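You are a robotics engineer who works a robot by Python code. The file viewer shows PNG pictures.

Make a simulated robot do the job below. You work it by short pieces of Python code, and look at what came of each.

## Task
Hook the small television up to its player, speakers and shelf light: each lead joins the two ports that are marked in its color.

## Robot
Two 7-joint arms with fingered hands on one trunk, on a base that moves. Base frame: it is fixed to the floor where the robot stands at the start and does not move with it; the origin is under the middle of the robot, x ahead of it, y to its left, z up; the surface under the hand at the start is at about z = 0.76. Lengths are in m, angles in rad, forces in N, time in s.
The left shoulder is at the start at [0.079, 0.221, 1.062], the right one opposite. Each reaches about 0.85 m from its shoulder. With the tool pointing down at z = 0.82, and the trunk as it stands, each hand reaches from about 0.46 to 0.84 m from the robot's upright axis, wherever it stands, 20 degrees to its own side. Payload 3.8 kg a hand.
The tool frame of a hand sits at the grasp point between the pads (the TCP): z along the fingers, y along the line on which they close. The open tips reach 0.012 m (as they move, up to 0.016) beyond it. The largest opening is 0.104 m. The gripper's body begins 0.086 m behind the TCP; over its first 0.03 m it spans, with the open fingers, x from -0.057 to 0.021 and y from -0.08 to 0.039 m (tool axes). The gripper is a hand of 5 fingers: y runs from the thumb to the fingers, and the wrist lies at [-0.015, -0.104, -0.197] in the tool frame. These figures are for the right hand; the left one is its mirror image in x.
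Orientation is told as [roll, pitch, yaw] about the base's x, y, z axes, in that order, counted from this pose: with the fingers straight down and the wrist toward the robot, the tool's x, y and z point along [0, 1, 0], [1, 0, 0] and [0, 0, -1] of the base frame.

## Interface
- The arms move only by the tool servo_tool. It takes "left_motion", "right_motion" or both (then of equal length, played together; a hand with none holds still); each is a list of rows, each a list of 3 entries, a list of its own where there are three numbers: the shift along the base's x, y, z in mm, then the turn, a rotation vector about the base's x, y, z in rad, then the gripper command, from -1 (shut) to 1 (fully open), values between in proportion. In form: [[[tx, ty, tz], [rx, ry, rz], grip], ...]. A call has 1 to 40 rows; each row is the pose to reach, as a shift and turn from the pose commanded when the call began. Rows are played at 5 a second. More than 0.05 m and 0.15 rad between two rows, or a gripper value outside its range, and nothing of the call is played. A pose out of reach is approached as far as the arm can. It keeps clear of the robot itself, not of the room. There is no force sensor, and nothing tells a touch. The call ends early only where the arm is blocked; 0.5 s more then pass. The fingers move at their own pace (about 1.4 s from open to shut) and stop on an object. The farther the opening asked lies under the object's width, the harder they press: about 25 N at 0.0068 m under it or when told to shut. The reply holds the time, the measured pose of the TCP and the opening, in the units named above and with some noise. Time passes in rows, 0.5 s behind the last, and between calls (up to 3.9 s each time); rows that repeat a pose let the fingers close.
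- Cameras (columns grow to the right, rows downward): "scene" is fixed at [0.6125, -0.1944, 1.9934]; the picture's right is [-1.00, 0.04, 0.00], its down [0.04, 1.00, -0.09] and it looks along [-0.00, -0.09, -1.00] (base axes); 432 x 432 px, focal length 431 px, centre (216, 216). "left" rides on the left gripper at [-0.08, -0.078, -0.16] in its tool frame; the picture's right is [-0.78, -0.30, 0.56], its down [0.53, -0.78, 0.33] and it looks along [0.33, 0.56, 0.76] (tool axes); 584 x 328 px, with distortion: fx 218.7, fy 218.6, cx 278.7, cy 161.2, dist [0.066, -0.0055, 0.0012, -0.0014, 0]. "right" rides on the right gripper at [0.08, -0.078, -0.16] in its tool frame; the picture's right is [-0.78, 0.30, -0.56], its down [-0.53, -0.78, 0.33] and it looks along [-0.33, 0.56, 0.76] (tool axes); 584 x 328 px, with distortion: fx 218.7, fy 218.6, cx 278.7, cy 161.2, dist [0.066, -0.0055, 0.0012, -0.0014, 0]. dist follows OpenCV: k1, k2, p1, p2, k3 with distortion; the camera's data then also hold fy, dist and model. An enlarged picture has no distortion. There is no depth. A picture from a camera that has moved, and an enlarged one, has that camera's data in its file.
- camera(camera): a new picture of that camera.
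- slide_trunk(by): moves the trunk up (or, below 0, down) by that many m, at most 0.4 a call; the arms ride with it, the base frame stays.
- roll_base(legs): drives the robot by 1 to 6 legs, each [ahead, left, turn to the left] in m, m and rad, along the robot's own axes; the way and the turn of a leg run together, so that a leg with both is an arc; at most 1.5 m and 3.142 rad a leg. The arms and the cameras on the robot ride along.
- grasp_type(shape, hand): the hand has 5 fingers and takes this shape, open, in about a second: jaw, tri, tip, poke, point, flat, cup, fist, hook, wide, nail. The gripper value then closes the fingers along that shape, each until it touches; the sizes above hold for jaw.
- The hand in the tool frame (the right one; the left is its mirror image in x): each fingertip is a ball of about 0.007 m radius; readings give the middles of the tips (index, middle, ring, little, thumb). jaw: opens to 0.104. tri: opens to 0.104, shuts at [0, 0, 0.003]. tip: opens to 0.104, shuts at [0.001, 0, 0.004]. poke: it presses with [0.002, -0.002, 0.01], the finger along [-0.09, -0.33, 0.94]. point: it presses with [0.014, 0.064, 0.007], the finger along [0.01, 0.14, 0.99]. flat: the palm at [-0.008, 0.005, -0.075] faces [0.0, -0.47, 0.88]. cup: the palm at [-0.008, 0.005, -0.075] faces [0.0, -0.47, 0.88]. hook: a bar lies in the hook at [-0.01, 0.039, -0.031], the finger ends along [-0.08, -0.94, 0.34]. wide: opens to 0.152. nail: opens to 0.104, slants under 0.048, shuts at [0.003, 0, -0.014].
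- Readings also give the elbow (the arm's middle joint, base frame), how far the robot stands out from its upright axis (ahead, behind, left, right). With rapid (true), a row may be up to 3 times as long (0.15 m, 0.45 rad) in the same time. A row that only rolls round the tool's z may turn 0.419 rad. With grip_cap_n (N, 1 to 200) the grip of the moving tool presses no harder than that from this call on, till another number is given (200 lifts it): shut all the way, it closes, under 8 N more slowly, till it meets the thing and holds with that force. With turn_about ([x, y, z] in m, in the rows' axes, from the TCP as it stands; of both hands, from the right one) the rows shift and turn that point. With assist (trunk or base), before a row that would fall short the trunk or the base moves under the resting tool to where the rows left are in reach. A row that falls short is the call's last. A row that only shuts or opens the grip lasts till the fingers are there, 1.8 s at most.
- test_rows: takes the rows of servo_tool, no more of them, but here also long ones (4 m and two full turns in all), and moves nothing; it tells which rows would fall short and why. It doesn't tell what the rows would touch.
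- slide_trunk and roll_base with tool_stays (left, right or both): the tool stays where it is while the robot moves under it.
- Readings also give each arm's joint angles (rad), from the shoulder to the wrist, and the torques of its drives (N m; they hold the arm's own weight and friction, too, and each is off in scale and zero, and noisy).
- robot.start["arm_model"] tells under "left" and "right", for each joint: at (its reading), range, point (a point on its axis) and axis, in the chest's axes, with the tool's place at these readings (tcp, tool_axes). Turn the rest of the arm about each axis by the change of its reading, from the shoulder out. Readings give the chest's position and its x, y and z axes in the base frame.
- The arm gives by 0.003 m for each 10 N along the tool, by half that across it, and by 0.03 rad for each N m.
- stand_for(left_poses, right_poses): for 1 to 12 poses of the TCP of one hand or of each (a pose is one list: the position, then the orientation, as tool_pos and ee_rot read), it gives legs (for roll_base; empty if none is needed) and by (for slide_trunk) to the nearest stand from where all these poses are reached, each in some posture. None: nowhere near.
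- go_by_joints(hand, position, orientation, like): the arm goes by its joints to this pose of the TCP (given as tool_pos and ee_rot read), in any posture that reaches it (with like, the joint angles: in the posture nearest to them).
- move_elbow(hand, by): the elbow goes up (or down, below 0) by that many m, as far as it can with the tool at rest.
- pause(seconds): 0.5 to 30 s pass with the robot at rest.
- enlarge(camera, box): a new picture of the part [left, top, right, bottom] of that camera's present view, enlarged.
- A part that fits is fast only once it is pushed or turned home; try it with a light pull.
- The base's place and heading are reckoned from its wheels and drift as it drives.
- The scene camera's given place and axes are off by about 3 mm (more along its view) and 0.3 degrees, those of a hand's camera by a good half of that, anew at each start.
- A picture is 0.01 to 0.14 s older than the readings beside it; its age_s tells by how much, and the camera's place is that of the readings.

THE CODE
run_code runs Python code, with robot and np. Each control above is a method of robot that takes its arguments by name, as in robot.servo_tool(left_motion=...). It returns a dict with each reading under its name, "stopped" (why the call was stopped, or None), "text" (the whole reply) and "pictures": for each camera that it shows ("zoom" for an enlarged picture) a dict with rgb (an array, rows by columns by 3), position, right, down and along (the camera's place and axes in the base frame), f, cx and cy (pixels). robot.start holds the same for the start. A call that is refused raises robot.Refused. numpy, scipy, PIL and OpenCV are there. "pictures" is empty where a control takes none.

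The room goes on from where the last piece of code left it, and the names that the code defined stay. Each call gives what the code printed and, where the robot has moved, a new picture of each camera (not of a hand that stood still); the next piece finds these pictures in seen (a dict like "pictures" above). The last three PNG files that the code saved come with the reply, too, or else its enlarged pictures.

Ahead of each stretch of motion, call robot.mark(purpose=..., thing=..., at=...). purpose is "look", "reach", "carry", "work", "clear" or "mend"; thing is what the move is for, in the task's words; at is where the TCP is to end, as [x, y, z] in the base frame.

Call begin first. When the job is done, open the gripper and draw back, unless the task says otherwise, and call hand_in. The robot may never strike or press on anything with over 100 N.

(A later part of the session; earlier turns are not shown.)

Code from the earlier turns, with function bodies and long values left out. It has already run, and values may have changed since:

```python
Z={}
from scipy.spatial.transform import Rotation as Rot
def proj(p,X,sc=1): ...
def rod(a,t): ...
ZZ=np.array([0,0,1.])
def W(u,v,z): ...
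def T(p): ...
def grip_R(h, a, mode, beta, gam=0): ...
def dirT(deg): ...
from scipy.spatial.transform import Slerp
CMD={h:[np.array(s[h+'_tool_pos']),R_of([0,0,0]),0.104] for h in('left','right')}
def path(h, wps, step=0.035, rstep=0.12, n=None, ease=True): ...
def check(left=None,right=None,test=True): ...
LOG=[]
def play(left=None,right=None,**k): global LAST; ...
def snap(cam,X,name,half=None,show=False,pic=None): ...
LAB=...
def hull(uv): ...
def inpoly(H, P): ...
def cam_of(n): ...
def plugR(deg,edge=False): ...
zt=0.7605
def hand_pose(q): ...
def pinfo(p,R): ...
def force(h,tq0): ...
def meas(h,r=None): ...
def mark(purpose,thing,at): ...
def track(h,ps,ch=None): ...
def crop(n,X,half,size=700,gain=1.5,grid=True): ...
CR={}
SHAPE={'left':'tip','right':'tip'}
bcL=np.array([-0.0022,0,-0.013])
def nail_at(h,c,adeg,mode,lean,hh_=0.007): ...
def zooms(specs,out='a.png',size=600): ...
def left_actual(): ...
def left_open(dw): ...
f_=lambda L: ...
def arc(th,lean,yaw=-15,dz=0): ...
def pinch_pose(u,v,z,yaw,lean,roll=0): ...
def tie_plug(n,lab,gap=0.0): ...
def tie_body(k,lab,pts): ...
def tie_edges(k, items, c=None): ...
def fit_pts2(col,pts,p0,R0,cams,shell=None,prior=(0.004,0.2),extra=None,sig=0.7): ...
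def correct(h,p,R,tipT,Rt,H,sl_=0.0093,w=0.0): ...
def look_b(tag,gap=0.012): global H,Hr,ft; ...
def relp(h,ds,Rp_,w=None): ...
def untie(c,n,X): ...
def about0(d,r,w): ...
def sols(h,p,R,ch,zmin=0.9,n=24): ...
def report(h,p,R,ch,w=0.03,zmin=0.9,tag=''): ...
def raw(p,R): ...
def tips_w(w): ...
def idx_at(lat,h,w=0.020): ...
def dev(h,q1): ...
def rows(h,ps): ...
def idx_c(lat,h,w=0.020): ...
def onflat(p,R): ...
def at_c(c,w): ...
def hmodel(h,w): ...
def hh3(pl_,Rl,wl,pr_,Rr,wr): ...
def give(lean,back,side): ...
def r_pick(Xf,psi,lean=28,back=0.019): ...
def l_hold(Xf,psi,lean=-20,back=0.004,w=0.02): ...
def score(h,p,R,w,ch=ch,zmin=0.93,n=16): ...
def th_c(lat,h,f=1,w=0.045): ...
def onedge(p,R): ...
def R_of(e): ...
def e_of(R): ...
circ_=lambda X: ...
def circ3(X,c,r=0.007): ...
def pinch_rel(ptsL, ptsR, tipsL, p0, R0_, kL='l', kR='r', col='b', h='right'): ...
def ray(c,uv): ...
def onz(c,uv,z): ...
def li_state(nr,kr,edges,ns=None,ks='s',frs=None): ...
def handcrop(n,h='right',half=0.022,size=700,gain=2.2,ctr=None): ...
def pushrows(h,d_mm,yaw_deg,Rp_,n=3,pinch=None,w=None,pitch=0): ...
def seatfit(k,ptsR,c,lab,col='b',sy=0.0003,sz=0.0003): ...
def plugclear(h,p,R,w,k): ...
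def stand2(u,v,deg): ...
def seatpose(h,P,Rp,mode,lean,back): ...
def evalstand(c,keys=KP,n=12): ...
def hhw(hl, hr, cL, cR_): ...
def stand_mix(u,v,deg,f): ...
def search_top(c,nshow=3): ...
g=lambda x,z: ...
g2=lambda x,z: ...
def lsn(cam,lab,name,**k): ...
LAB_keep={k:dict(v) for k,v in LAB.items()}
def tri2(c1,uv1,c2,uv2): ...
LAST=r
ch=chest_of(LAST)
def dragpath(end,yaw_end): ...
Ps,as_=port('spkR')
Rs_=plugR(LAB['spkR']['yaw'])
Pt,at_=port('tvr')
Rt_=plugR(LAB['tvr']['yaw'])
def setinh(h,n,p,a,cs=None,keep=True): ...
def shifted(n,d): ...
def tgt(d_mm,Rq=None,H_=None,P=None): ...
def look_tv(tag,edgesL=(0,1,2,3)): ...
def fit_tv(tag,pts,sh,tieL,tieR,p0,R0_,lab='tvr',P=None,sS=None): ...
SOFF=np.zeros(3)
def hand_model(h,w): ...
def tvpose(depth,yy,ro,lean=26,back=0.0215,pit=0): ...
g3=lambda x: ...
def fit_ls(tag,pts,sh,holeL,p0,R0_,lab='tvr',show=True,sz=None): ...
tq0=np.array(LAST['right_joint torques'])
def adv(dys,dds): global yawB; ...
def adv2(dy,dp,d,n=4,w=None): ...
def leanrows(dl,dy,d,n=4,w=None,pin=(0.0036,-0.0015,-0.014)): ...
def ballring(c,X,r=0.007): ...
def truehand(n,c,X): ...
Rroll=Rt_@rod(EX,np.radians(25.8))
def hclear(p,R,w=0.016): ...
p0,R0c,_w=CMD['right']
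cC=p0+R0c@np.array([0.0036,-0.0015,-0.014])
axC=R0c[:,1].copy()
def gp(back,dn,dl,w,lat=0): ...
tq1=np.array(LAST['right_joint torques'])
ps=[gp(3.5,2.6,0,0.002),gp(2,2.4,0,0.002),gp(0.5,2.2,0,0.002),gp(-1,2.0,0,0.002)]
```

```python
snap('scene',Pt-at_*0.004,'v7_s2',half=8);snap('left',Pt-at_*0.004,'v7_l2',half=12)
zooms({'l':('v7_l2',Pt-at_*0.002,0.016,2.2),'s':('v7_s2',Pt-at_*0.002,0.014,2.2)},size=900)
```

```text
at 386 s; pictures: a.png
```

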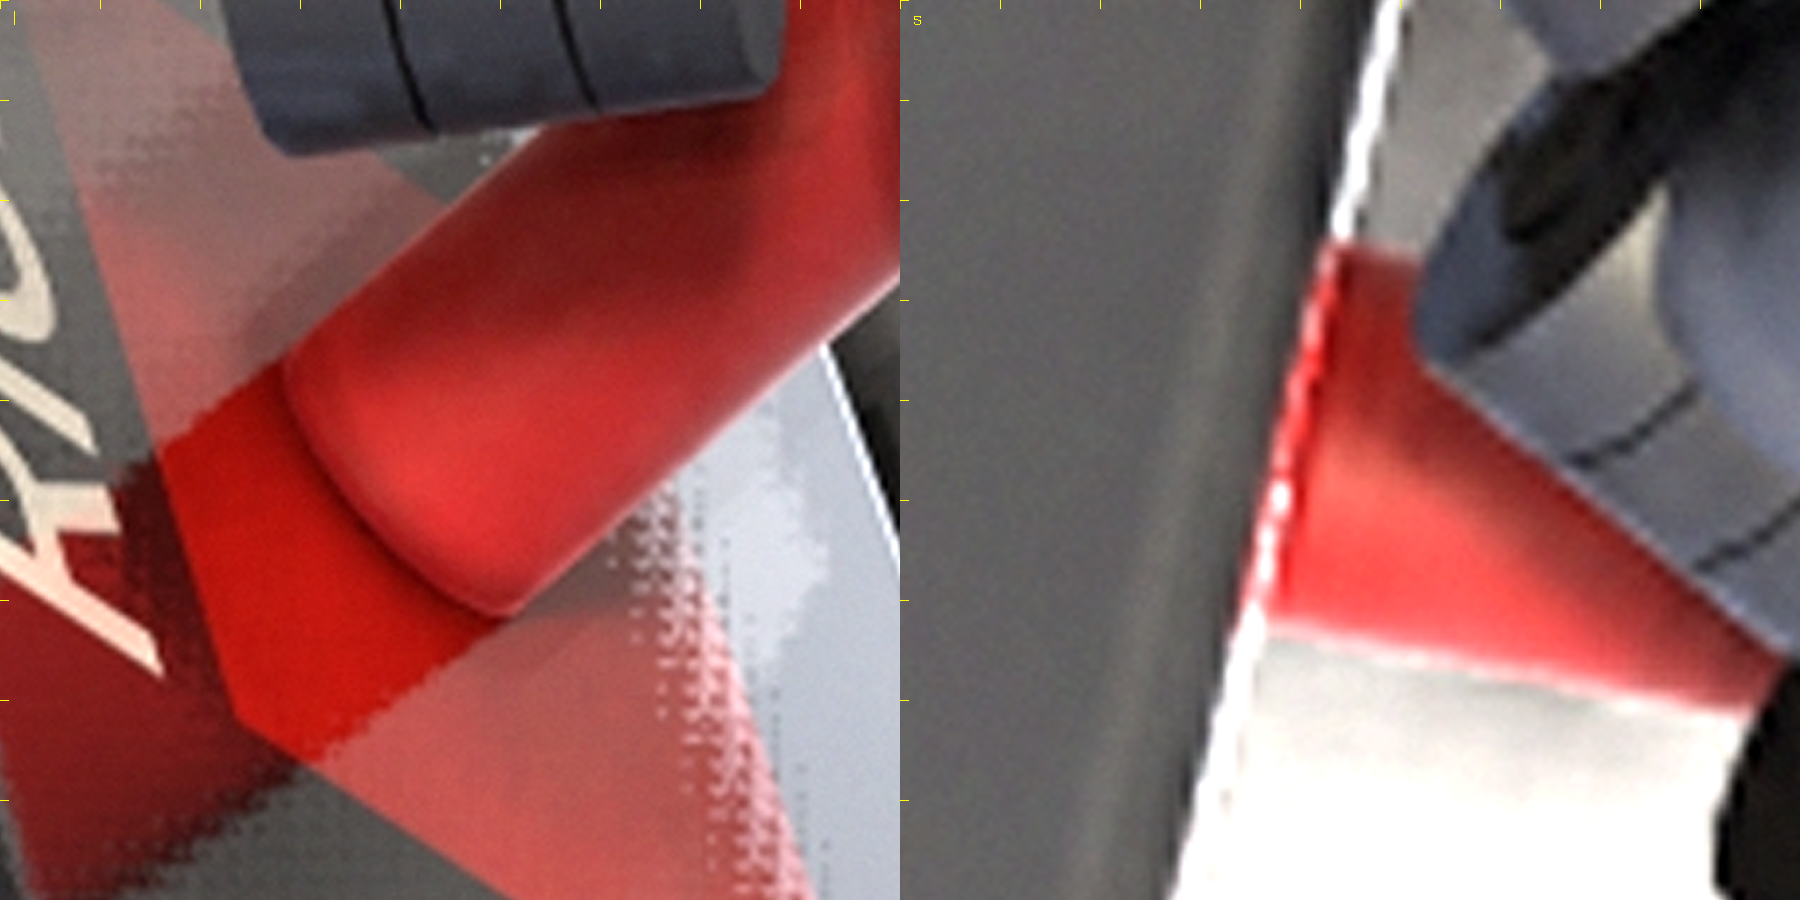

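```python
ps=[gp(2,2.3,0,0.002),gp(5,2.5,0,0.002),gp(7.5,2.5,-0.5,0.002),gp(9,2.5,-1,0.002)]
mark('work','red lead at the television, light pull',ps[-1][0])
_=play(right=ps)
print(force('right',tq1),LAST['right_fingertips'][0],LAST['right_fingertips'][4])
snap('scene',Pt-at_*0.004,'v8_s2',half=8);snap('left',Pt-at_*0.004,'v8_l2',half=12)
zooms({'l':('v8_l2',Pt-at_*0.002,0.016,2.2),'s':('v8_s2',Pt-at_*0.002,0.014,2.2)},size=900)
```

```text
right T [ 0.6159 -0.3002  0.7906] err mm [ 1.4 -2.3  0.3] rot [ 0.003  0.002 -0.001] w 0.0005 q [ 1.53  0.35 -1.71  1.69  1.69 -0.19 -0.96] elb [ 0.36 -0.74  0.98]
(array([-4.3, -0.2,  1.7]), array([-0.44, -1.19, -0.14,  1.97,  0.26, -0.36,  0.09])) [0.0071, 0.0054, -0.0124] [0.0042, -0.0099, -0.0168]
at 387 s; pictures: scene, a.png
```

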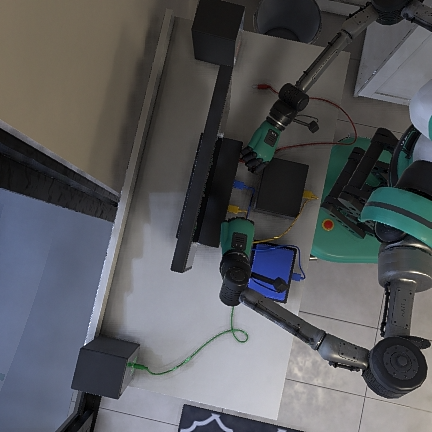

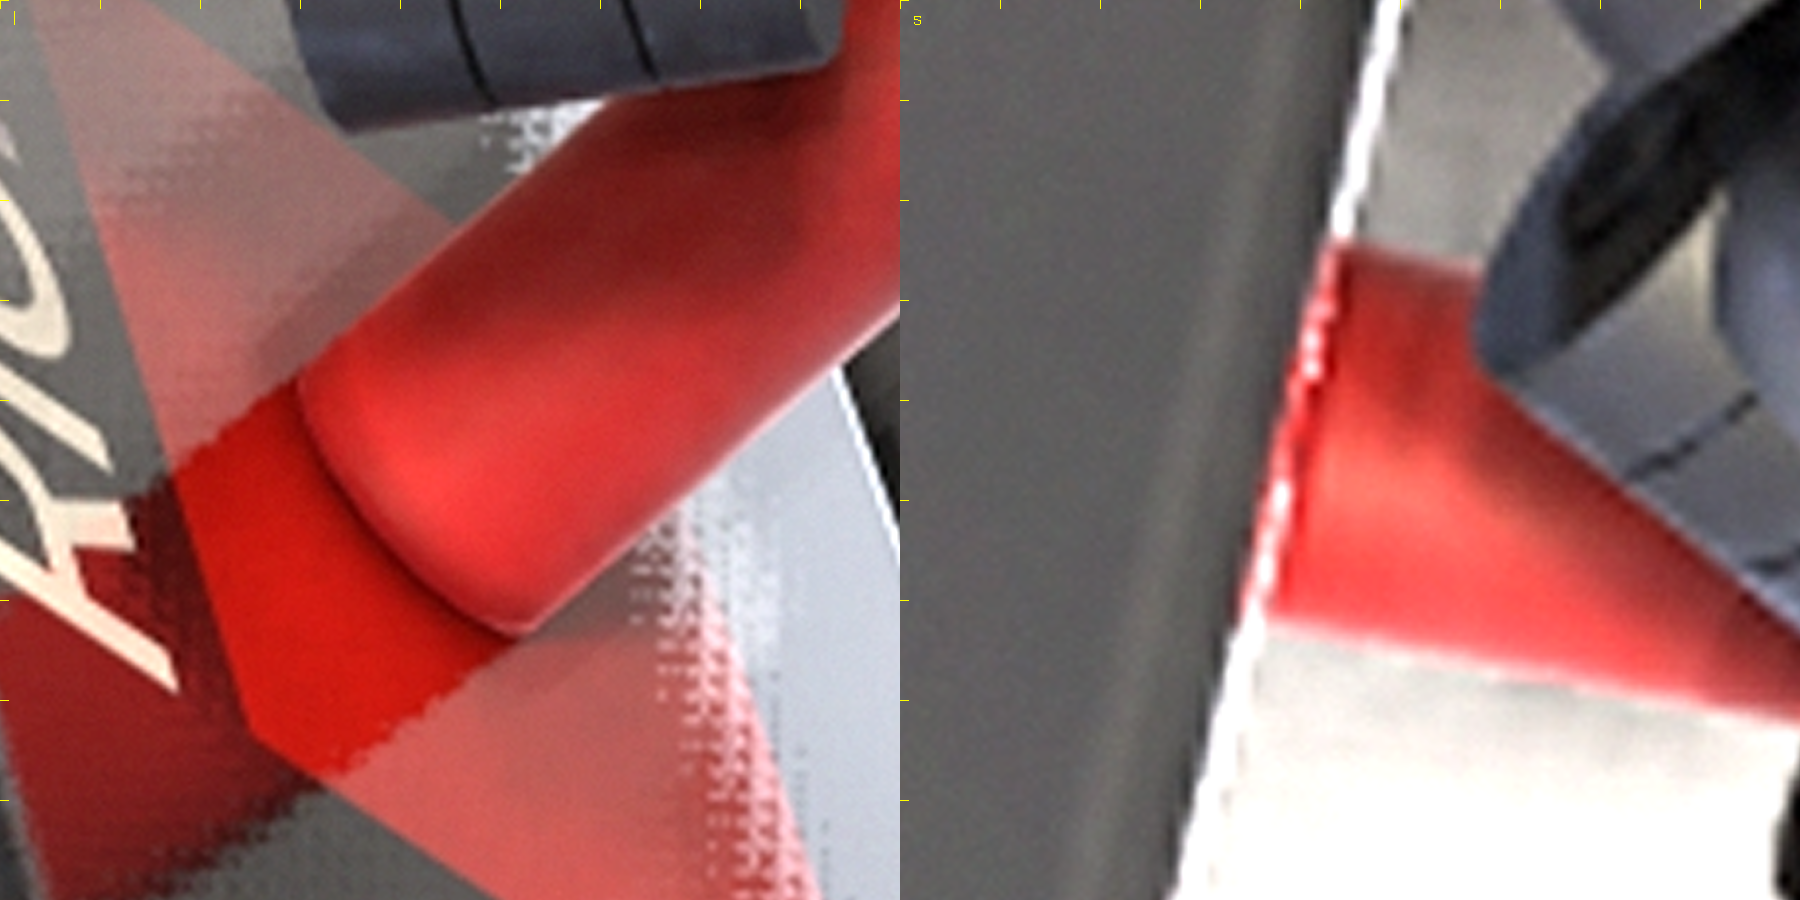

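```python
uvC8=np.array(CR['l'][1](255,738));E8=np.array([CR['l'][1](*x) for x in [(299,385),(320,450),(375,530),(450,600),(512,635)]])
c8=cam_of('v8_l2')
_,f2=crop('v2_l',Pt-at_*0.022,0.028,size=950,gain=2.0)[:2]
c2=cam_of('v2_l');d=np.array(f2(203,696))-proj(c2,Pt)[0];c2['cx']+=d[0];c2['cy']+=d[1]
def onface(c,uv):
    r=c['along']+c['right']*(uv[0]-c['cx'])/c['f']+c['down']*(uv[1]-c['cy'])/c['f'];t=((Pt-c['position'])@at_)/(r@at_);return c['position']+t*r
Xc=onface(c2,np.array(f2(100,833)));print('corner',np.round(1000*Rt_.T@(Xc-Pt),2))
d=uvC8-proj(c8,Xc)[0];c8['cx']+=d[0];c8['cy']+=d[1]
t=np.linspace(0,2*np.pi,60)
for gap in (-0.5,0,0.5,1.0):
    ring=Pt-at_*gap/1000+0.00595*(np.outer(np.cos(t),Rt_[:,1])+np.outer(np.sin(t),ZZ))
    Hh=hull(proj(c8,np.r_[ring,ring-at_*0.02]));k=((Pt-c8['position'])@c8['along'])/c8['f']*1000
    print(gap,np.round(inpoly(Hh,E8)*k,2))
```

```text
corner [ 0.   22.46 16.69]
-0.5 [ 0.42 -0.23 -0.51 -0.77 -0.61]
0 [ 0.63  0.22 -0.04 -0.3  -0.33]
0.5 [0.94 0.68 0.44 0.17 0.05]
1.0 [1.3  1.14 0.92 0.64 0.46]
at 387 s; pictures: none, as the robot has not moved
```

```python
XA=W(0.615,-0.535,zt+0.006)
snap('scene',XA,'w0_s',half=14);snap('scene',Ps,'w0_sp',half=30);snap('left',Ps,'w0_lp',half=20)
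try: snap('left',XA,'w0_l',half=20)
except Exception as e: print(e)
zooms({'s':('w0_s',XA,0.04,1.5),'l':('w0_l',XA,0.04,1.6),'sp':('w0_sp',Ps,0.085,1.8),'lp':('w0_lp',Ps,0.06,2.0)},size=800)
```

```text
at 387 s; pictures: a.png
```

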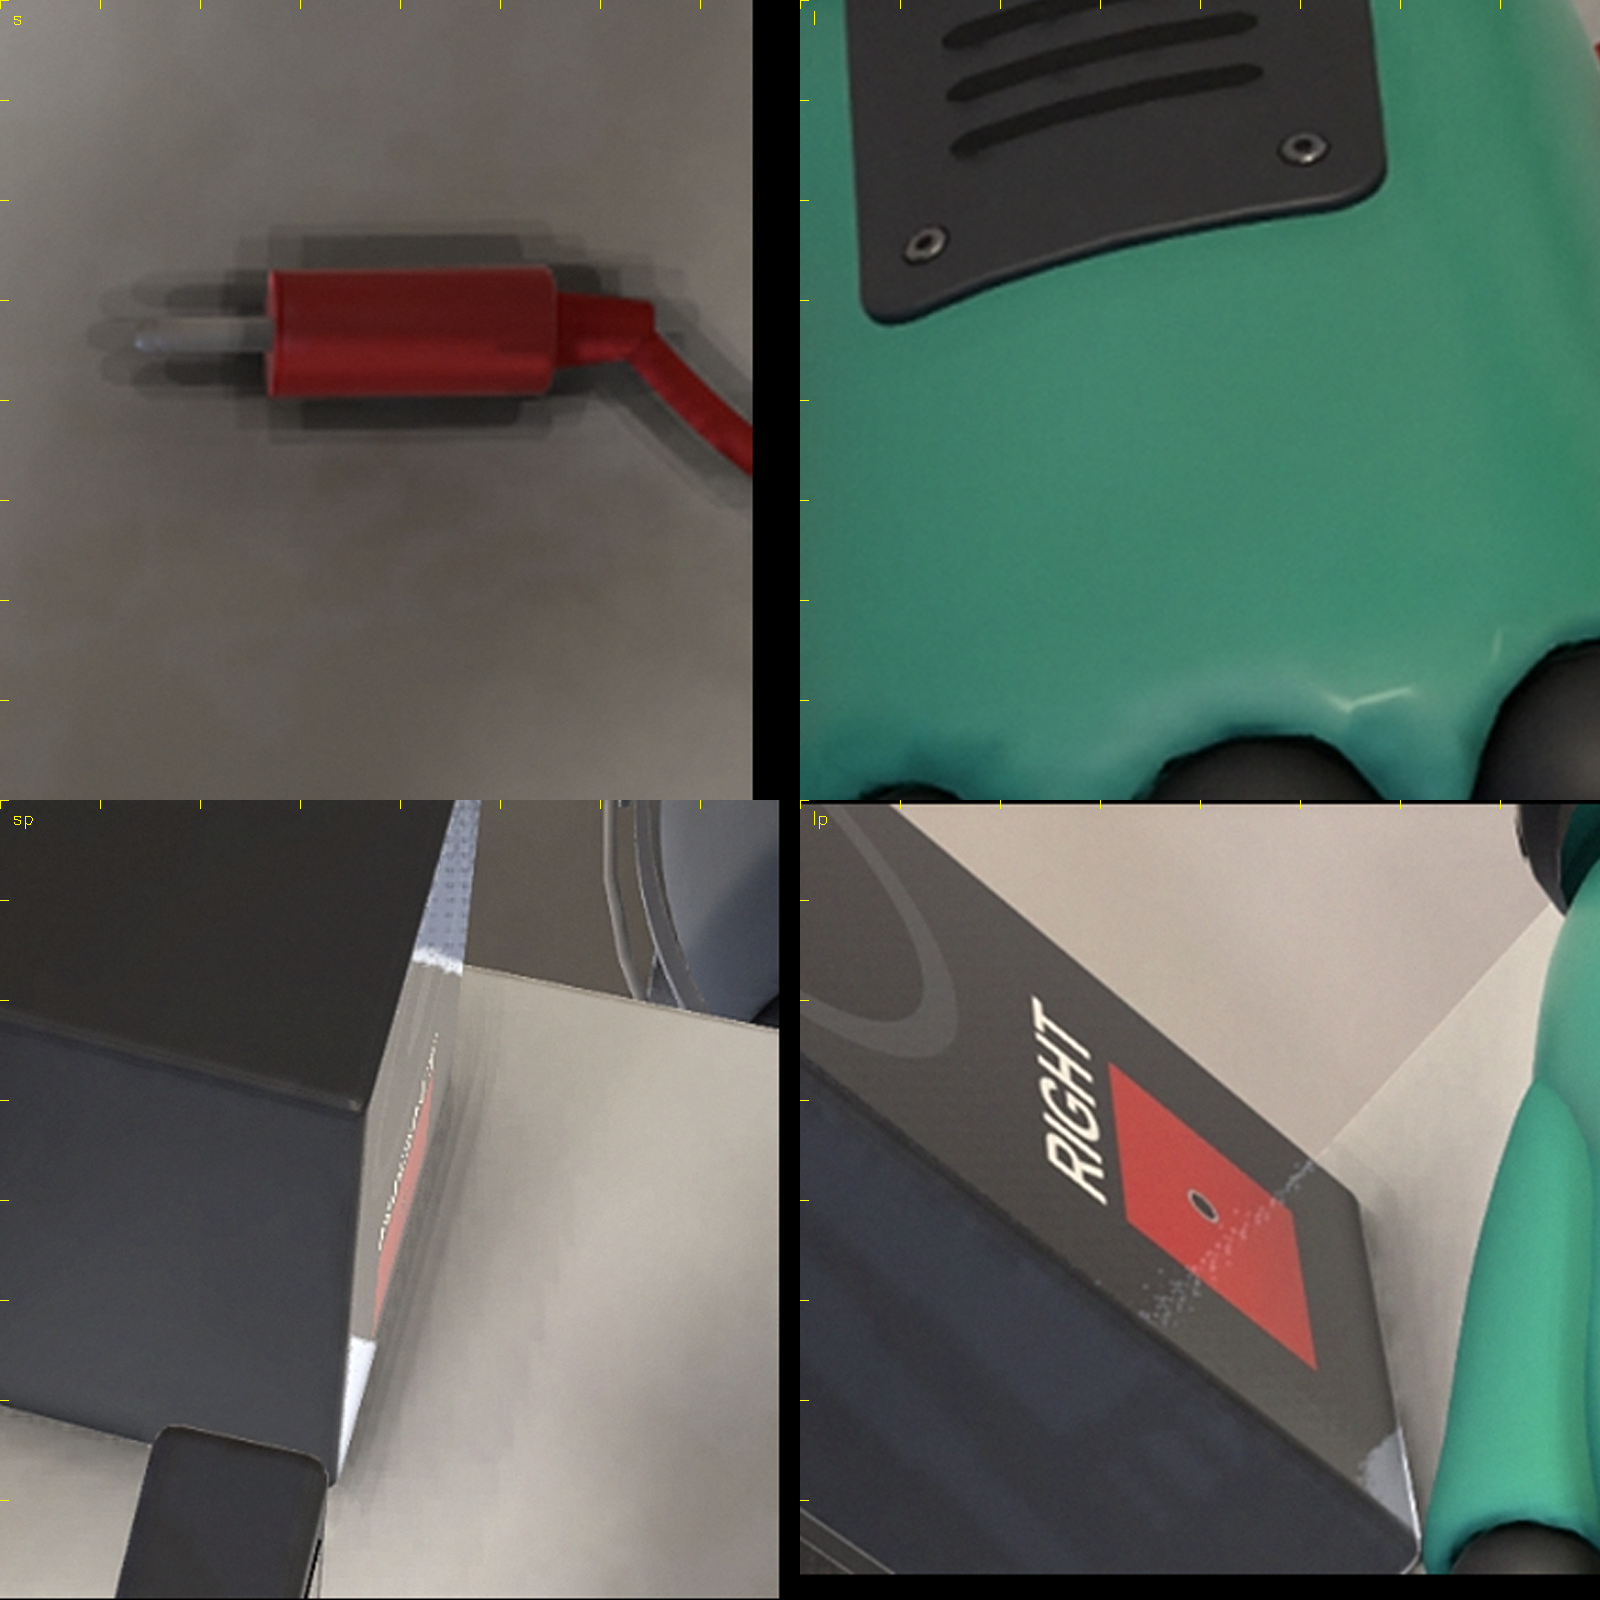

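```python
print(SOFF,bcL)
cS=cam_of('w0_s');cS['position']=cS['position']-SOFF
def onzc(c,uv,z):
    r=c['along']+c['right']*(uv[0]-c['cx'])/c['f']+c['down']*(uv[1]-c['cy'])/c['f'];return c['position']+r*(z-c['position'][2])/r[2]
f=CR['s'][1];Ff=onzc(cS,f(267,333.5),zt+0.006);Fb=onzc(cS,f(556,330),zt+0.006);Ft=onzc(cS,f(135,336),zt+0.006)
d=T(Ft-Fb);yA=np.degrees(np.arctan2(d[1],d[0]));print(T(Ff),T(Fb),np.linalg.norm(Ff-Fb),np.linalg.norm(Ft-Ff),yA)
print(SHAPE)
cA=Ff-dirT(yA)*0.018
for lean in (8,14,20):
  for sk in (0,10,-10):
    p,R=nail_at('right',cA,yA+sk,'I',lean);report('right',p,R,ch,0.023,zmin=0.85,tag='pick I lean %d skew %d'%(lean,sk))
for lean in (5,9,14):
  for back in (0.018,0.021):
    p,R=seatpose('right',Ps,Rs_,'I',lean,back);report('right',p,R,ch,0.012,zmin=0.85,tag='seat lean %d back %.3f'%(lean,back));print('   ',hclear(p,R,0.01))
```

```text
[0. 0. 0.] [-0.0022  0.     -0.013 ]
[ 0.6293 -0.539   0.7665] [ 0.6011 -0.5452  0.7665] 0.028905549860688523 0.013206036828170925 12.623929473859757
{'left': 'tip', 'right': 'nail'}
pick I lean 8 skew 0 0.37 [ 1.87  0.21 -1.97  1.65  1.12 -1.64  2.58] [ 0.38 -0.71  1.07] 0:table/thumb 23:screen/cam 78:Rspk/index
pick I lean 8 skew 10 0.46 [ 1.91  0.26 -2.    1.73  1.05 -1.55  2.47] [ 0.38 -0.72  1.08] 0:table/thumb 38:screen/cam 69:Rspk/index
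pick I lean 8 skew -10 0.28 [ 1.84  0.16 -1.93  1.56  1.17 -1.72  2.68] [ 0.39 -0.7   1.06] 0:table/thumb 14:screen/cam 87:Rspk/index
pick I lean 14 skew 0 0.31 [ 1.9   0.23 -2.01  1.73  1.05 -1.59  2.7 ] [ 0.38 -0.72  1.08] 0:table/thumb 40:screen/cam 80:Rspk/index
pick I lean 14 skew 10 0.41 [ 1.93  0.29 -2.04  1.81  0.98 -1.49  2.59] [ 0.37 -0.73  1.08] 0:table/thumb 55:screen/cam 72:Rspk/index
pick I lean 14 skew -10 0.21 [ 1.86  0.18 -1.97  1.64  1.12 -1.68  2.8 ] [ 0.39 -0.7   1.07] 0:table/thumb 28:screen/cam 89:Rspk/index
pick I lean 20 skew 0 0.31 [ 1.7   0.33 -1.83  1.8   0.79 -1.7   2.69] [ 0.36 -0.74  1.02] 0:table/thumb 58:screen/cam 82:Rspk/index
pick I lean 20 skew 10 0.42 [ 1.72  0.41 -1.85  1.87  0.72 -1.59  2.56] [ 0.35 -0.76  1.03] 0:table/thumb 73:screen/cam 74:Rspk/index
pick I lean 20 skew -10 0.2 [ 1.68  0.26 -1.8   1.71  0.85 -1.8   2.8 ] [ 0.37 -0.72  1.02] 0:table/thumb 45:screen/cam 89:Rspk/index
seat lean 5 back 0.018 0.43 [ 1.99  0.08 -2.13  1.14  1.45 -1.55  2.38] [ 0.39 -0.67  1.1 ] 2:Rspk/thumb 33:table/thumb 43:screen/wrist
    {'Rspk/thumb': 2, 'Rspk/palm': 6, 'Rspk/index': 8}
seat lean 5 back 0.021 0.42 [ 2.    0.08 -2.14  1.16  1.46 -1.54  2.39] [ 0.39 -0.68  1.1 ] 5:Rspk/thumb 33:table/thumb 44:screen/wrist
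    {'Rspk/thumb': 5, 'Rspk/palm': 9, 'Rspk/index': 11}
seat lean 9 back 0.018 0.4 [ 2.02  0.1  -2.17  1.22  1.43 -1.5   2.47] [ 0.39 -0.68  1.11] 7:Rspk/thumb 33:table/thumb 47:screen/wrist
    {'Rspk/thumb': 7, 'Rspk/palm': 11}
seat lean 9 back 0.021 0.39 [ 2.03  0.1  -2.17  1.24  1.44 -1.49  2.49] [ 0.39 -0.68  1.11] 10:Rspk/thumb 33:table/thumb 48:screen/wrist
    {'Rspk/thumb': 10}
seat lean 14 back 0.018 0.42 [ 1.91  0.2  -1.98  1.31  1.18 -1.58  2.55] [ 0.38 -0.71  1.08] 10:Rspk/thumb 33:table/thumb 54:screen/wrist
    {'Rspk/thumb': 10}
seat lean 14 back 0.021 0.43 [ 1.92  0.21 -1.99  1.33  1.19 -1.58  2.56] [ 0.38 -0.71  1.08] 13:Rspk/thumb 33:table/thumb 55:screen/wrist
    {}
at 387 s; pictures: none, as the robot has not moved
```

```python
print(len(LOG));print(list(LOG[-1].keys()))
for i,L in enumerate(LOG):
    if 100<L['clock']<260:
        pl_=np.array(L['left_tool_pos']);pr_=np.array(L['right_tool_pos'])
        print(i,round(L['clock']),np.round(pl_,4),L['left_width'],np.round(pr_,4),L['right_width'])
print(LAB_keep['spkL'] if 'spkL' in LAB_keep else LAB['spkL'])
```

```text
172
['stopped', 'text', 'clock', 'left_tool_pos', 'left_ee_rot', 'left_width', 'left_shape', 'left_fingertips', 'left_joint angles', 'left_joint torques', 'left_elbow', 'right_tool_pos', 'right_ee_rot', 'right_width', 'right_shape', 'right_fingertips', 'right_joint angles', 'right_joint torques', 'right_elbow', "right joints allow a turn about the tool's z of", 'trunk travel left (down, up)', 'robot x, y, heading', 'stands out', 'chest position', 'chest axes']
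49 102 [ 0.3567 -0.3307  0.8844] 0.035 [ 0.4624 -0.4026  0.8761] 0.0319
50 108 [ 0.782  -0.0318  0.8238] 0.035 [ 0.4593 -0.4132  0.8844] 0.0319
51 108 [ 0.7821 -0.0319  0.8237] 0.0979 [ 0.4595 -0.4133  0.884 ] 0.0319
52 111 [ 0.7898 -0.0389  0.7529] 0.0229 [ 0.4589 -0.4134  0.8842] 0.0319
53 112 [ 0.7898 -0.0391  0.7533] 0.0139 [ 0.4591 -0.4133  0.8842] 0.0319
54 112 [ 0.7906 -0.0377  0.7743] 0.0085 [ 0.4595 -0.4134  0.8842] 0.0319
55 116 [ 0.5776 -0.0827  0.9664] 0.0057 [ 0.5312 -0.084   0.9923] 0.0269
56 118 [ 0.5781 -0.0829  0.9662] 0.006 [ 0.571  -0.0652  0.9685] 0.023
57 120 [ 0.578  -0.083   0.9665] 0.006 [ 0.5711 -0.0652  0.9684] 0.0046
58 121 [ 0.578  -0.0829  0.9665] 0.006 [ 0.5706 -0.0651  0.9687] 0.0045
59 124 [ 0.5955 -0.0428  0.9675] 0.0241 [ 0.5696 -0.0668  0.9683] 0.0
60 128 [0.8201 0.1098 0.8353] 0.024 [ 0.5992 -0.0589  0.9267] 0.0
61 131 [0.8197 0.1096 0.8355] 0.024 [ 0.6258 -0.0553  0.7767] 0.0
62 134 [0.8195 0.1108 0.8342] 0.024 [ 0.6267 -0.0546  0.7797] 0.0358
63 135 [0.8195 0.1107 0.8345] 0.024 [ 0.6162 -0.07    0.8225] 0.0791
64 139 [0.8372 0.1059 0.7854] 0.024 [ 0.463  -0.4104  0.8903] 0.0316
65 140 [0.8355 0.105  0.7852] 0.0073 [ 0.4632 -0.4101  0.8902] 0.0316
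66 141 [0.8413 0.105  0.7851] 0.0064 [ 0.4618 -0.4097  0.8907] 0.0316
67 142 [0.8369 0.1042 0.7845] 0.006 [ 0.464  -0.4128  0.8909] 0.0316
68 144 [0.8119 0.105  0.8319] 0.0257 [ 0.4643 -0.4112  0.89  ] 0.0316
69 148 [ 0.6449 -0.0863  0.7968] 0.0242 [ 0.4645 -0.4114  0.8904] 0.0316
70 149 [ 0.6446 -0.0852  0.7606] 0.0212 [ 0.4645 -0.4115  0.8904] 0.0316
71 151 [ 0.6412 -0.0859  0.7609] 0.0079 [ 0.4645 -0.4114  0.8904] 0.0316
72 152 [ 0.6424 -0.0862  0.7979] 0.0073 [ 0.4644 -0.4115  0.8903] 0.0316
73 155 [ 0.567  -0.2443  0.7972] 0.0069 [ 0.4647 -0.4115  0.8903] 0.0316
74 156 [ 0.5689 -0.2416  0.7912] 0.0069 [ 0.4647 -0.4116  0.8902] 0.0316
75 157 [ 0.5753 -0.2456  0.7896] 0.0069 [ 0.4643 -0.4116  0.8904] 0.0316
76 158 [ 0.5799 -0.248   0.7897] 0.0054 [ 0.4609 -0.4101  0.8915] 0.0316
77 161 [ 0.5669 -0.2432  0.7879] 0.0035 [ 0.4635 -0.4111  0.8895] 0.0316
78 162 [ 0.5756 -0.2449  0.7883] 0.0045 [ 0.4633 -0.4106  0.8904] 0.0316
79 164 [ 0.5752 -0.2435  0.7882] 0.0013 [ 0.4647 -0.411   0.8887] 0.0316
80 164 [ 0.5729 -0.2439  0.7888] 0.0001 [ 0.4643 -0.412   0.8897] 0.0316
81 166 [ 0.5753 -0.2358  0.8395] 0.0241 [ 0.4648 -0.4114  0.8904] 0.0316
82 171 [ 0.7896 -0.1802  0.8156] 0.0241 [ 0.4648 -0.4118  0.8903] 0.0316
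83 172 [ 0.7896 -0.18    0.8157] 0.0927 [ 0.4648 -0.4116  0.8904] 0.0316
84 177 [ 0.7812 -0.1996  0.7759] 0.0219 [ 0.4648 -0.4116  0.8904] 0.0316
85 178 [ 0.7809 -0.202   0.7776] 0.008 [ 0.4648 -0.4116  0.8904] 0.0316
86 179 [ 0.7874 -0.1851  0.8135] 0.0052 [ 0.4647 -0.4115  0.8905] 0.0316
87 183 [ 0.5955 -0.0955  0.9602] 0.0043 [ 0.5796 -0.1108  0.9973] 0.0316
88 186 [ 0.5964 -0.0942  0.9593] 0.0031 [ 0.6032 -0.1093  0.9607] 0.0282
89 188 [ 0.5962 -0.0944  0.9591] 0.0034 [ 0.5938 -0.1096  0.9614] 0.0304
90 189 [ 0.5962 -0.0945  0.9607] 0.0038 [ 0.5966 -0.1099  0.9575] 0.0235
91 190 [ 0.596  -0.0943  0.9607] 0.0035 [ 0.5974 -0.1084  0.9567] 0.0147
92 193 [ 0.5849 -0.0513  0.9811] 0.0235 [ 0.5965 -0.1089  0.9563] 0.0138
93 196 [ 0.5846 -0.0518  0.9807] 0.0235 [ 0.532  -0.3759  0.8152] 0.0129
94 212 [ 0.5844 -0.0516  0.9809] 0.0235 [ 0.5458 -0.3737  0.8675] 0.0127
95 223 [ 0.5853 -0.0525  0.9814] 0.0235 [ 0.5407 -0.3717  0.8382] 0.0131
96 229 [ 0.5842 -0.0527  0.9815] 0.0235 [ 0.5495 -0.3764  0.8447] 0.0135
97 230 [ 0.5841 -0.0528  0.982 ] 0.0235 [ 0.5504 -0.3773  0.8422] 0.0136
98 232 [ 0.5846 -0.0517  0.9815] 0.0235 [ 0.5364 -0.3764  0.8054] 0.0108
99 234 [ 0.5845 -0.0519  0.9814] 0.0235 [ 0.5381 -0.3786  0.8088] 0.0107
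100 235 [ 0.5844 -0.0517  0.9814] 0.0235 [ 0.5409 -0.3803  0.8071] 0.0103
101 236 [ 0.5833 -0.0512  0.9812] 0.0235 [ 0.5436 -0.3768  0.8063] 0.0108
102 237 [ 0.5827 -0.051   0.9809] 0.0235 [ 0.5484 -0.377   0.8077] 0.0117
103 238 [ 0.583  -0.051   0.9808] 0.0235 [ 0.551  -0.3834  0.8071] 0.0115
104 239 [ 0.5822 -0.0507  0.9814] 0.0235 [ 0.552  -0.3828  0.8077] 0.0115
105 241 [ 0.5854 -0.0503  0.981 ] 0.0235 [ 0.5474 -0.382   0.8067] 0.0114
106 242 [ 0.5831 -0.0496  0.9822] 0.0235 [ 0.5529 -0.3856  0.807 ] 0.0125
107 243 [ 0.5854 -0.0516  0.9812] 0.0235 [ 0.5506 -0.3831  0.806 ] 0.0104
108 244 [ 0.5859 -0.0516  0.9809] 0.0235 [ 0.5501 -0.3827  0.806 ] 0.0105
109 245 [ 0.5838 -0.051   0.9817] 0.0235 [ 0.5515 -0.3819  0.8063] 0.0109
110 247 [ 0.5838 -0.0512  0.9818] 0.0235 [ 0.5512 -0.3846  0.8059] 0.0286
111 249 [ 0.5838 -0.0514  0.9818] 0.0235 [ 0.5481 -0.3805  0.8031] 0.0181
112 250 [ 0.5835 -0.0501  0.9824] 0.0235 [ 0.5497 -0.383   0.8039] 0.0175
113 252 [ 0.5849 -0.0514  0.9824] 0.0235 [ 0.5478 -0.3809  0.8021] 0.0288
114 254 [ 0.5848 -0.0514  0.9828] 0.0235 [ 0.4116 -0.413   0.9437] 0.0129
{'c': array([0.8526, 0.0956, 0.7974]), 'yaw': np.float64(-0.4508672976149817), 'col': 'g'}
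at 387 s; pictures: none, as the robot has not moved
```

```python
cA=Ff-dirT(yA)*0.020
pP,RP=nail_at('right',cA,yA+3,'I',12)
a0=gp(7.5,2.5,-0.5,0.002);a1=gp(7.5,2.5,-0.5,0.017)
save=list(CMD['right']);CMD['right']=[a1[0],a1[1],a1[2]]
up=Rroll[:,2]
def Ra(a,lean,roll=0): return grip_R('right',dirT(a),'I',lean,roll)
w1=(a1[0]+up*0.025,a1[1],0.017)
w2=(a1[0]+up*0.055+W(0,-0.03,0)-W(0,0,0),Slerp([0,1],Rot.from_matrix([a1[1],Ra(150,-10)]))(0.35).as_matrix(),0.02)
w3=(W(0.595,-0.44,0.86),Ra(125,-5),0.023)
w4=(W(0.60,-0.51,0.845),Ra(70,6),0.023)
w5=(pP+ZZ*0.028,RP,0.023)
psR=path('right',[w1,w2,w3,w4,w5],rstep=0.135);CMD['right']=save
psR=[a0,a1]+psR;print(len(psR))
tr=track('right',psR)
for x,(p,R,w) in zip(tr,psR):print(x,T(p))
check(right=psR)
pl_,Rl_=meas('left');print(min(hh3(pl_,Rl_,0.012,p,R,w) for p,R,w in psR))
```

```text
30
right track: unreachable [] min margin 0.27 max jump 0.37 min clear (3, 'tvbase', 'ring') end elbow [ 0.37 -0.74  1.05] q [ 1.79  0.32 -1.8   1.77  0.95 -1.74  2.53]
(np.float64(0.74), np.float64(0.05), (3, 'tvbase', 'ring'), array([ 0.36, -0.74,  0.99])) [ 0.6161 -0.2979  0.7904]
(np.float64(0.74), np.float64(0.0), (3, 'tvbase', 'ring'), array([ 0.36, -0.74,  0.99])) [ 0.6161 -0.2979  0.7904]
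(np.float64(0.77), np.float64(0.06), (18, 'tvbase', 'thumb'), array([ 0.36, -0.75,  1.01])) [ 0.6159 -0.3079  0.8118]
(np.float64(0.74), np.float64(0.37), (20, 'tvbase', 'thumb'), array([ 0.36, -0.75,  1.03])) [ 0.6159 -0.322   0.8247]
(np.float64(0.7), np.float64(0.2), (22, 'tvbase', 'ttip'), array([ 0.35, -0.76,  1.04])) [ 0.616  -0.339   0.8346]
(np.float64(0.68), np.float64(0.14), (24, 'tvbase', 'itip'), array([ 0.35, -0.77,  1.06])) [ 0.6153 -0.3539  0.8406]
(np.float64(0.64), np.float64(0.2), (27, 'tvbase', 'itip'), array([ 0.35, -0.77,  1.07])) [ 0.6134 -0.3667  0.8447]
(np.float64(0.61), np.float64(0.17), (32, 'tvbase', 'index'), array([ 0.34, -0.77,  1.08])) [ 0.6105 -0.3793  0.8486]
(np.float64(0.58), np.float64(0.14), (36, 'tvbase', 'index'), array([ 0.34, -0.78,  1.09])) [ 0.607  -0.3916  0.8521]
(np.float64(0.56), np.float64(0.12), (42, 'tvbase', 'index'), array([ 0.34, -0.78,  1.1 ])) [ 0.6031 -0.4037  0.8552]
(np.float64(0.55), np.float64(0.1), (49, 'screen', 'little'), array([ 0.34, -0.78,  1.11])) [ 0.5994 -0.4155  0.8576]
(np.float64(0.55), np.float64(0.09), (53, 'screen', 'little'), array([ 0.34, -0.78,  1.11])) [ 0.5964 -0.427   0.8593]
(np.float64(0.56), np.float64(0.09), (50, 'screen', 'index'), array([ 0.34, -0.77,  1.12])) [ 0.595  -0.4381  0.86  ]
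(np.float64(0.54), np.float64(0.15), (45, 'screen', 'index'), array([ 0.33, -0.78,  1.12])) [ 0.5951 -0.4491  0.8598]
(np.float64(0.52), np.float64(0.16), (42, 'screen', 'index'), array([ 0.33, -0.78,  1.12])) [ 0.5953 -0.4601  0.8588]
(np.float64(0.5), np.float64(0.15), (43, 'screen', 'index'), array([ 0.33, -0.78,  1.12])) [ 0.5956 -0.4708  0.8573]
(np.float64(0.48), np.float64(0.14), (51, 'screen', 'index'), array([ 0.32, -0.79,  1.12])) [ 0.5962 -0.481   0.8552]
(np.float64(0.48), np.float64(0.13), (62, 'screen', 'index'), array([ 0.32, -0.79,  1.12])) [ 0.5969 -0.4904  0.8528]
(np.float64(0.48), np.float64(0.13), (75, 'screen', 'index'), array([ 0.32, -0.79,  1.11])) [ 0.5979 -0.4988  0.85  ]
(np.float64(0.48), np.float64(0.12), (78, 'Rspk', 'index'), array([ 0.33, -0.79,  1.11])) [ 0.5991 -0.506   0.847 ]
(np.float64(0.49), np.float64(0.12), (70, 'Rspk', 'index'), array([ 0.33, -0.78,  1.11])) [ 0.6005 -0.5119  0.8439]
(np.float64(0.5), np.float64(0.12), (64, 'Rspk', 'index'), array([ 0.33, -0.78,  1.11])) [ 0.6019 -0.5173  0.8395]
(np.float64(0.52), np.float64(0.11), (62, 'Rspk', 'index'), array([ 0.34, -0.77,  1.1 ])) [ 0.6032 -0.5221  0.8341]
(np.float64(0.54), np.float64(0.1), (61, 'Rspk', 'index'), array([ 0.34, -0.77,  1.1 ])) [ 0.6044 -0.5265  0.8277]
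(np.float64(0.49), np.float64(0.09), (62, 'Rspk', 'index'), array([ 0.35, -0.76,  1.09])) [ 0.6055 -0.5304  0.8208]
(np.float64(0.44), np.float64(0.08), (59, 'table', 'thumb'), array([ 0.35, -0.76,  1.08])) [ 0.6065 -0.5338  0.8135]
(np.float64(0.39), np.float64(0.08), (52, 'table', 'thumb'), array([ 0.36, -0.75,  1.08])) [ 0.6075 -0.5368  0.8059]
(np.float64(0.35), np.float64(0.07), (44, 'table', 'thumb'), array([ 0.36, -0.75,  1.07])) [ 0.6085 -0.5393  0.7982]
(np.float64(0.31), np.float64(0.07), (36, 'table', 'thumb'), array([ 0.37, -0.74,  1.06])) [ 0.6094 -0.5414  0.7903]
(np.float64(0.27), np.float64(0.07), (28, 'table', 'thumb'), array([ 0.37, -0.74,  1.05])) [ 0.6103 -0.5432  0.7823]
right 30 rows; min clear ((3, 'tvbase', 'ring'), 0)
every row is in reach
right fingertips at the last pose, as now bent (base frame): [[0.463, -0.684, 0.797], [0.439, -0.678, 0.838], [0.421, -0.677, 0.841], [0.408, -0.676, 0.844], [0.459, -0.669, 0.799]]
(155.2, 'index/index')
at 387 s; pictures: scene
```

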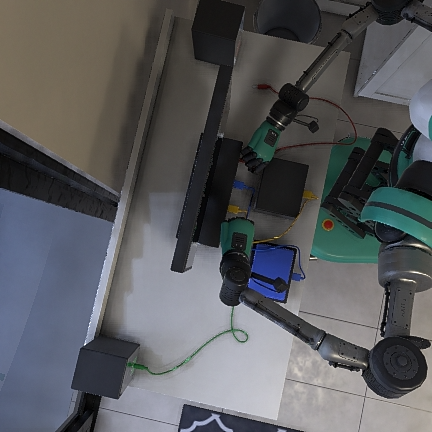

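```python
first=[a0,a1,(a1[0]+up*0.006,a1[1],0.017),(a1[0]+up*0.016,a1[1],0.017),(a1[0]+up*0.028,a1[1],0.017)]
mark('clear','red lead at the television',first[-1][0])
_=play(right=first)
psR=path('right',[w2,w3,w4,w5],rstep=0.135);print(len(psR));_=track('right',psR)
mark('reach','free plug of the red lead',pP)
_=play(right=psR,grip_cap_n=5)
snap('right',cA,'w1_r',half=45);snap('scene',cA,'w1_s',half=14);snap('left',Pt-at_*0.004,'w1_l2',half=12);snap('scene',Pt-at_*0.015,'w1_s2',half=14)
zooms({'r':('w1_r',cA+ZZ*0.008,0.045,1.6),'s':('w1_s',cA,0.04,1.5),'l2':('w1_l2',Pt-at_*0.002,0.016,2.0),'s2':('w1_s2',Pt-at_*0.015,0.035,2.0)},size=800)
```

```text
right T [ 0.6153 -0.3116  0.8157] err mm [-0.5 -1.5  0.1] rot [0.001 0.004 0.003] w 0.0172 q [ 1.59  0.39 -1.71  1.74  1.72 -0.2  -0.94] elb [ 0.36 -0.75  1.  ]
27
right track: unreachable [] min margin 0.27 max jump 0.34 min clear (20, 'tvbase', 'thumb') end elbow [ 0.37 -0.74  1.05] q [ 1.78  0.32 -1.8   1.77  0.94 -1.74  2.53]
right T [ 0.6092 -0.545   0.7826] err mm [-1.1 -1.8  0.3] rot [-0.     0.001 -0.002] w 0.0225 q [ 1.68  0.34 -1.69  1.78  0.85 -1.82  2.47] elb [ 0.37 -0.74  1.02]
at 395 s; pictures: scene, right, a.png
```

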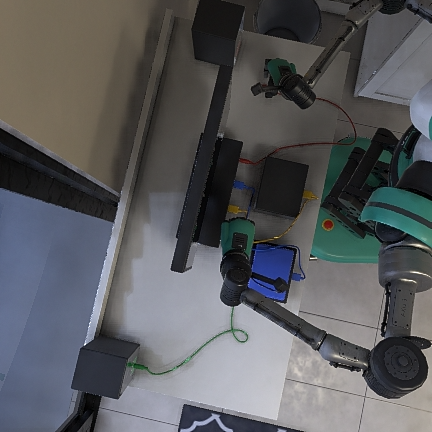

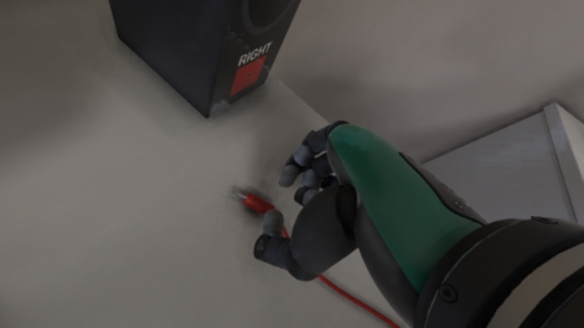

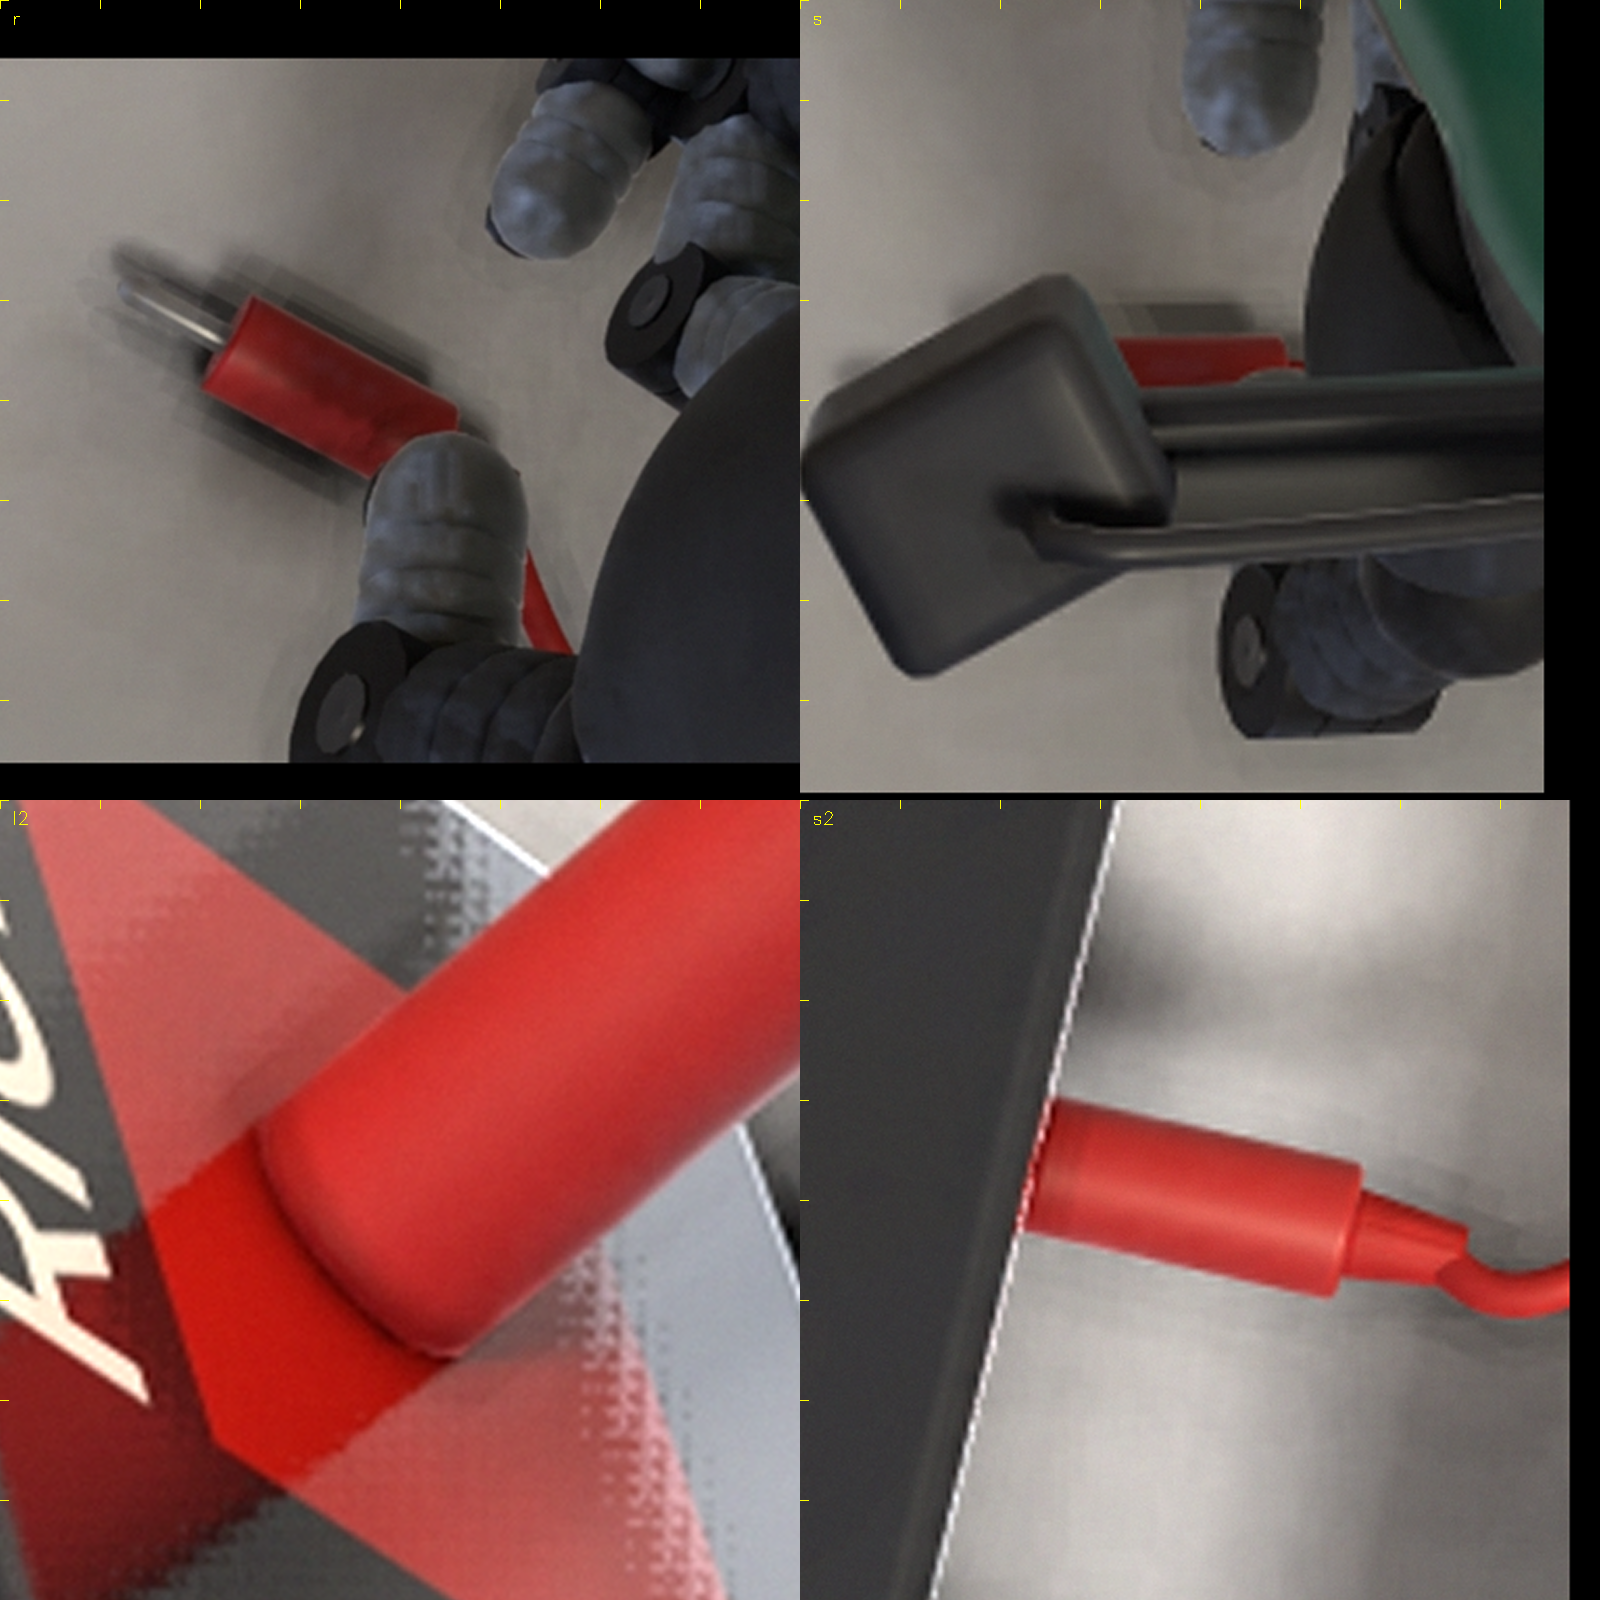

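```python
c=cam_of('w1_r');f=CR['r'][1]
Ff2=onzc(c,f(228,341.5),zt+0.006);Ft2=onzc(c,f(118,286),zt+0.006)
print('front r',T(Ff2),'scene',T(Ff),'tip',T(Ft2),T(Ft),np.linalg.norm(Ft2-Ff2))
pts={'r':[(253,296),(330,335),(400,372),(458,405),(203,385),(280,428),(365,477),(228,338)]}
pA,RA=fit_pts2('r',{'r':pts['r'][:-1]},Ff,plugR(yA),{'r':c},shell={'r':[(118,286)]},prior=(0.004,0.1),extra=lambda p,R:[(p[2]-zt-0.006)/0.0003,R[2,0]/0.005],sig=1.0)
print(pinfo(pA,RA))
ph,Rh=hand_pose(Z['w1_r']);print('hand',T(ph),'cmd-hand',np.round(1000*T(CMD['right'][0]-ph),1),np.round(np.degrees(Rot.from_matrix(CMD['right'][1]@Rh.T).as_rotvec()),2))
ft=np.array(LAST['right_fingertips']);print(np.round(1000*((ft[[0,4]]@Rh.T+ph)-pA)@plugR(yA),1))
snap('right',Ps,'w1_rp',half=22);snap('left',Ps,'w1_lp',half=12)
zooms({'r':('w1_rp',Ps,0.04,2.2),'l':('w1_lp',Ps,0.04,2.2)},size=900)
```

```text
front r [ 0.6287 -0.5388  0.7665] scene [ 0.6293 -0.539   0.7665] tip [ 0.6423 -0.5354  0.7665] [ 0.6422 -0.536   0.7665] 0.014014203516705386
res [-0.6  0.2  0.7  1.  -0.3 -0.1  1.2  1.3  0.3 -0.1] sd [0.16 0.3  0.29] [5.7 0.3 1.1]
front [ 0.6291 -0.5389  0.7666] yaw 12.4 pitch -0.0 roll -0.4
hand [ 0.6078 -0.5452  0.7836] cmd-hand [ 2.5  2.  -1.3] [ 0.01 -0.18  0.  ]
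[[-22.1 -19.9  30.5]
 [-23.4  18.4  32.9]]
at 395 s; pictures: a.png
```

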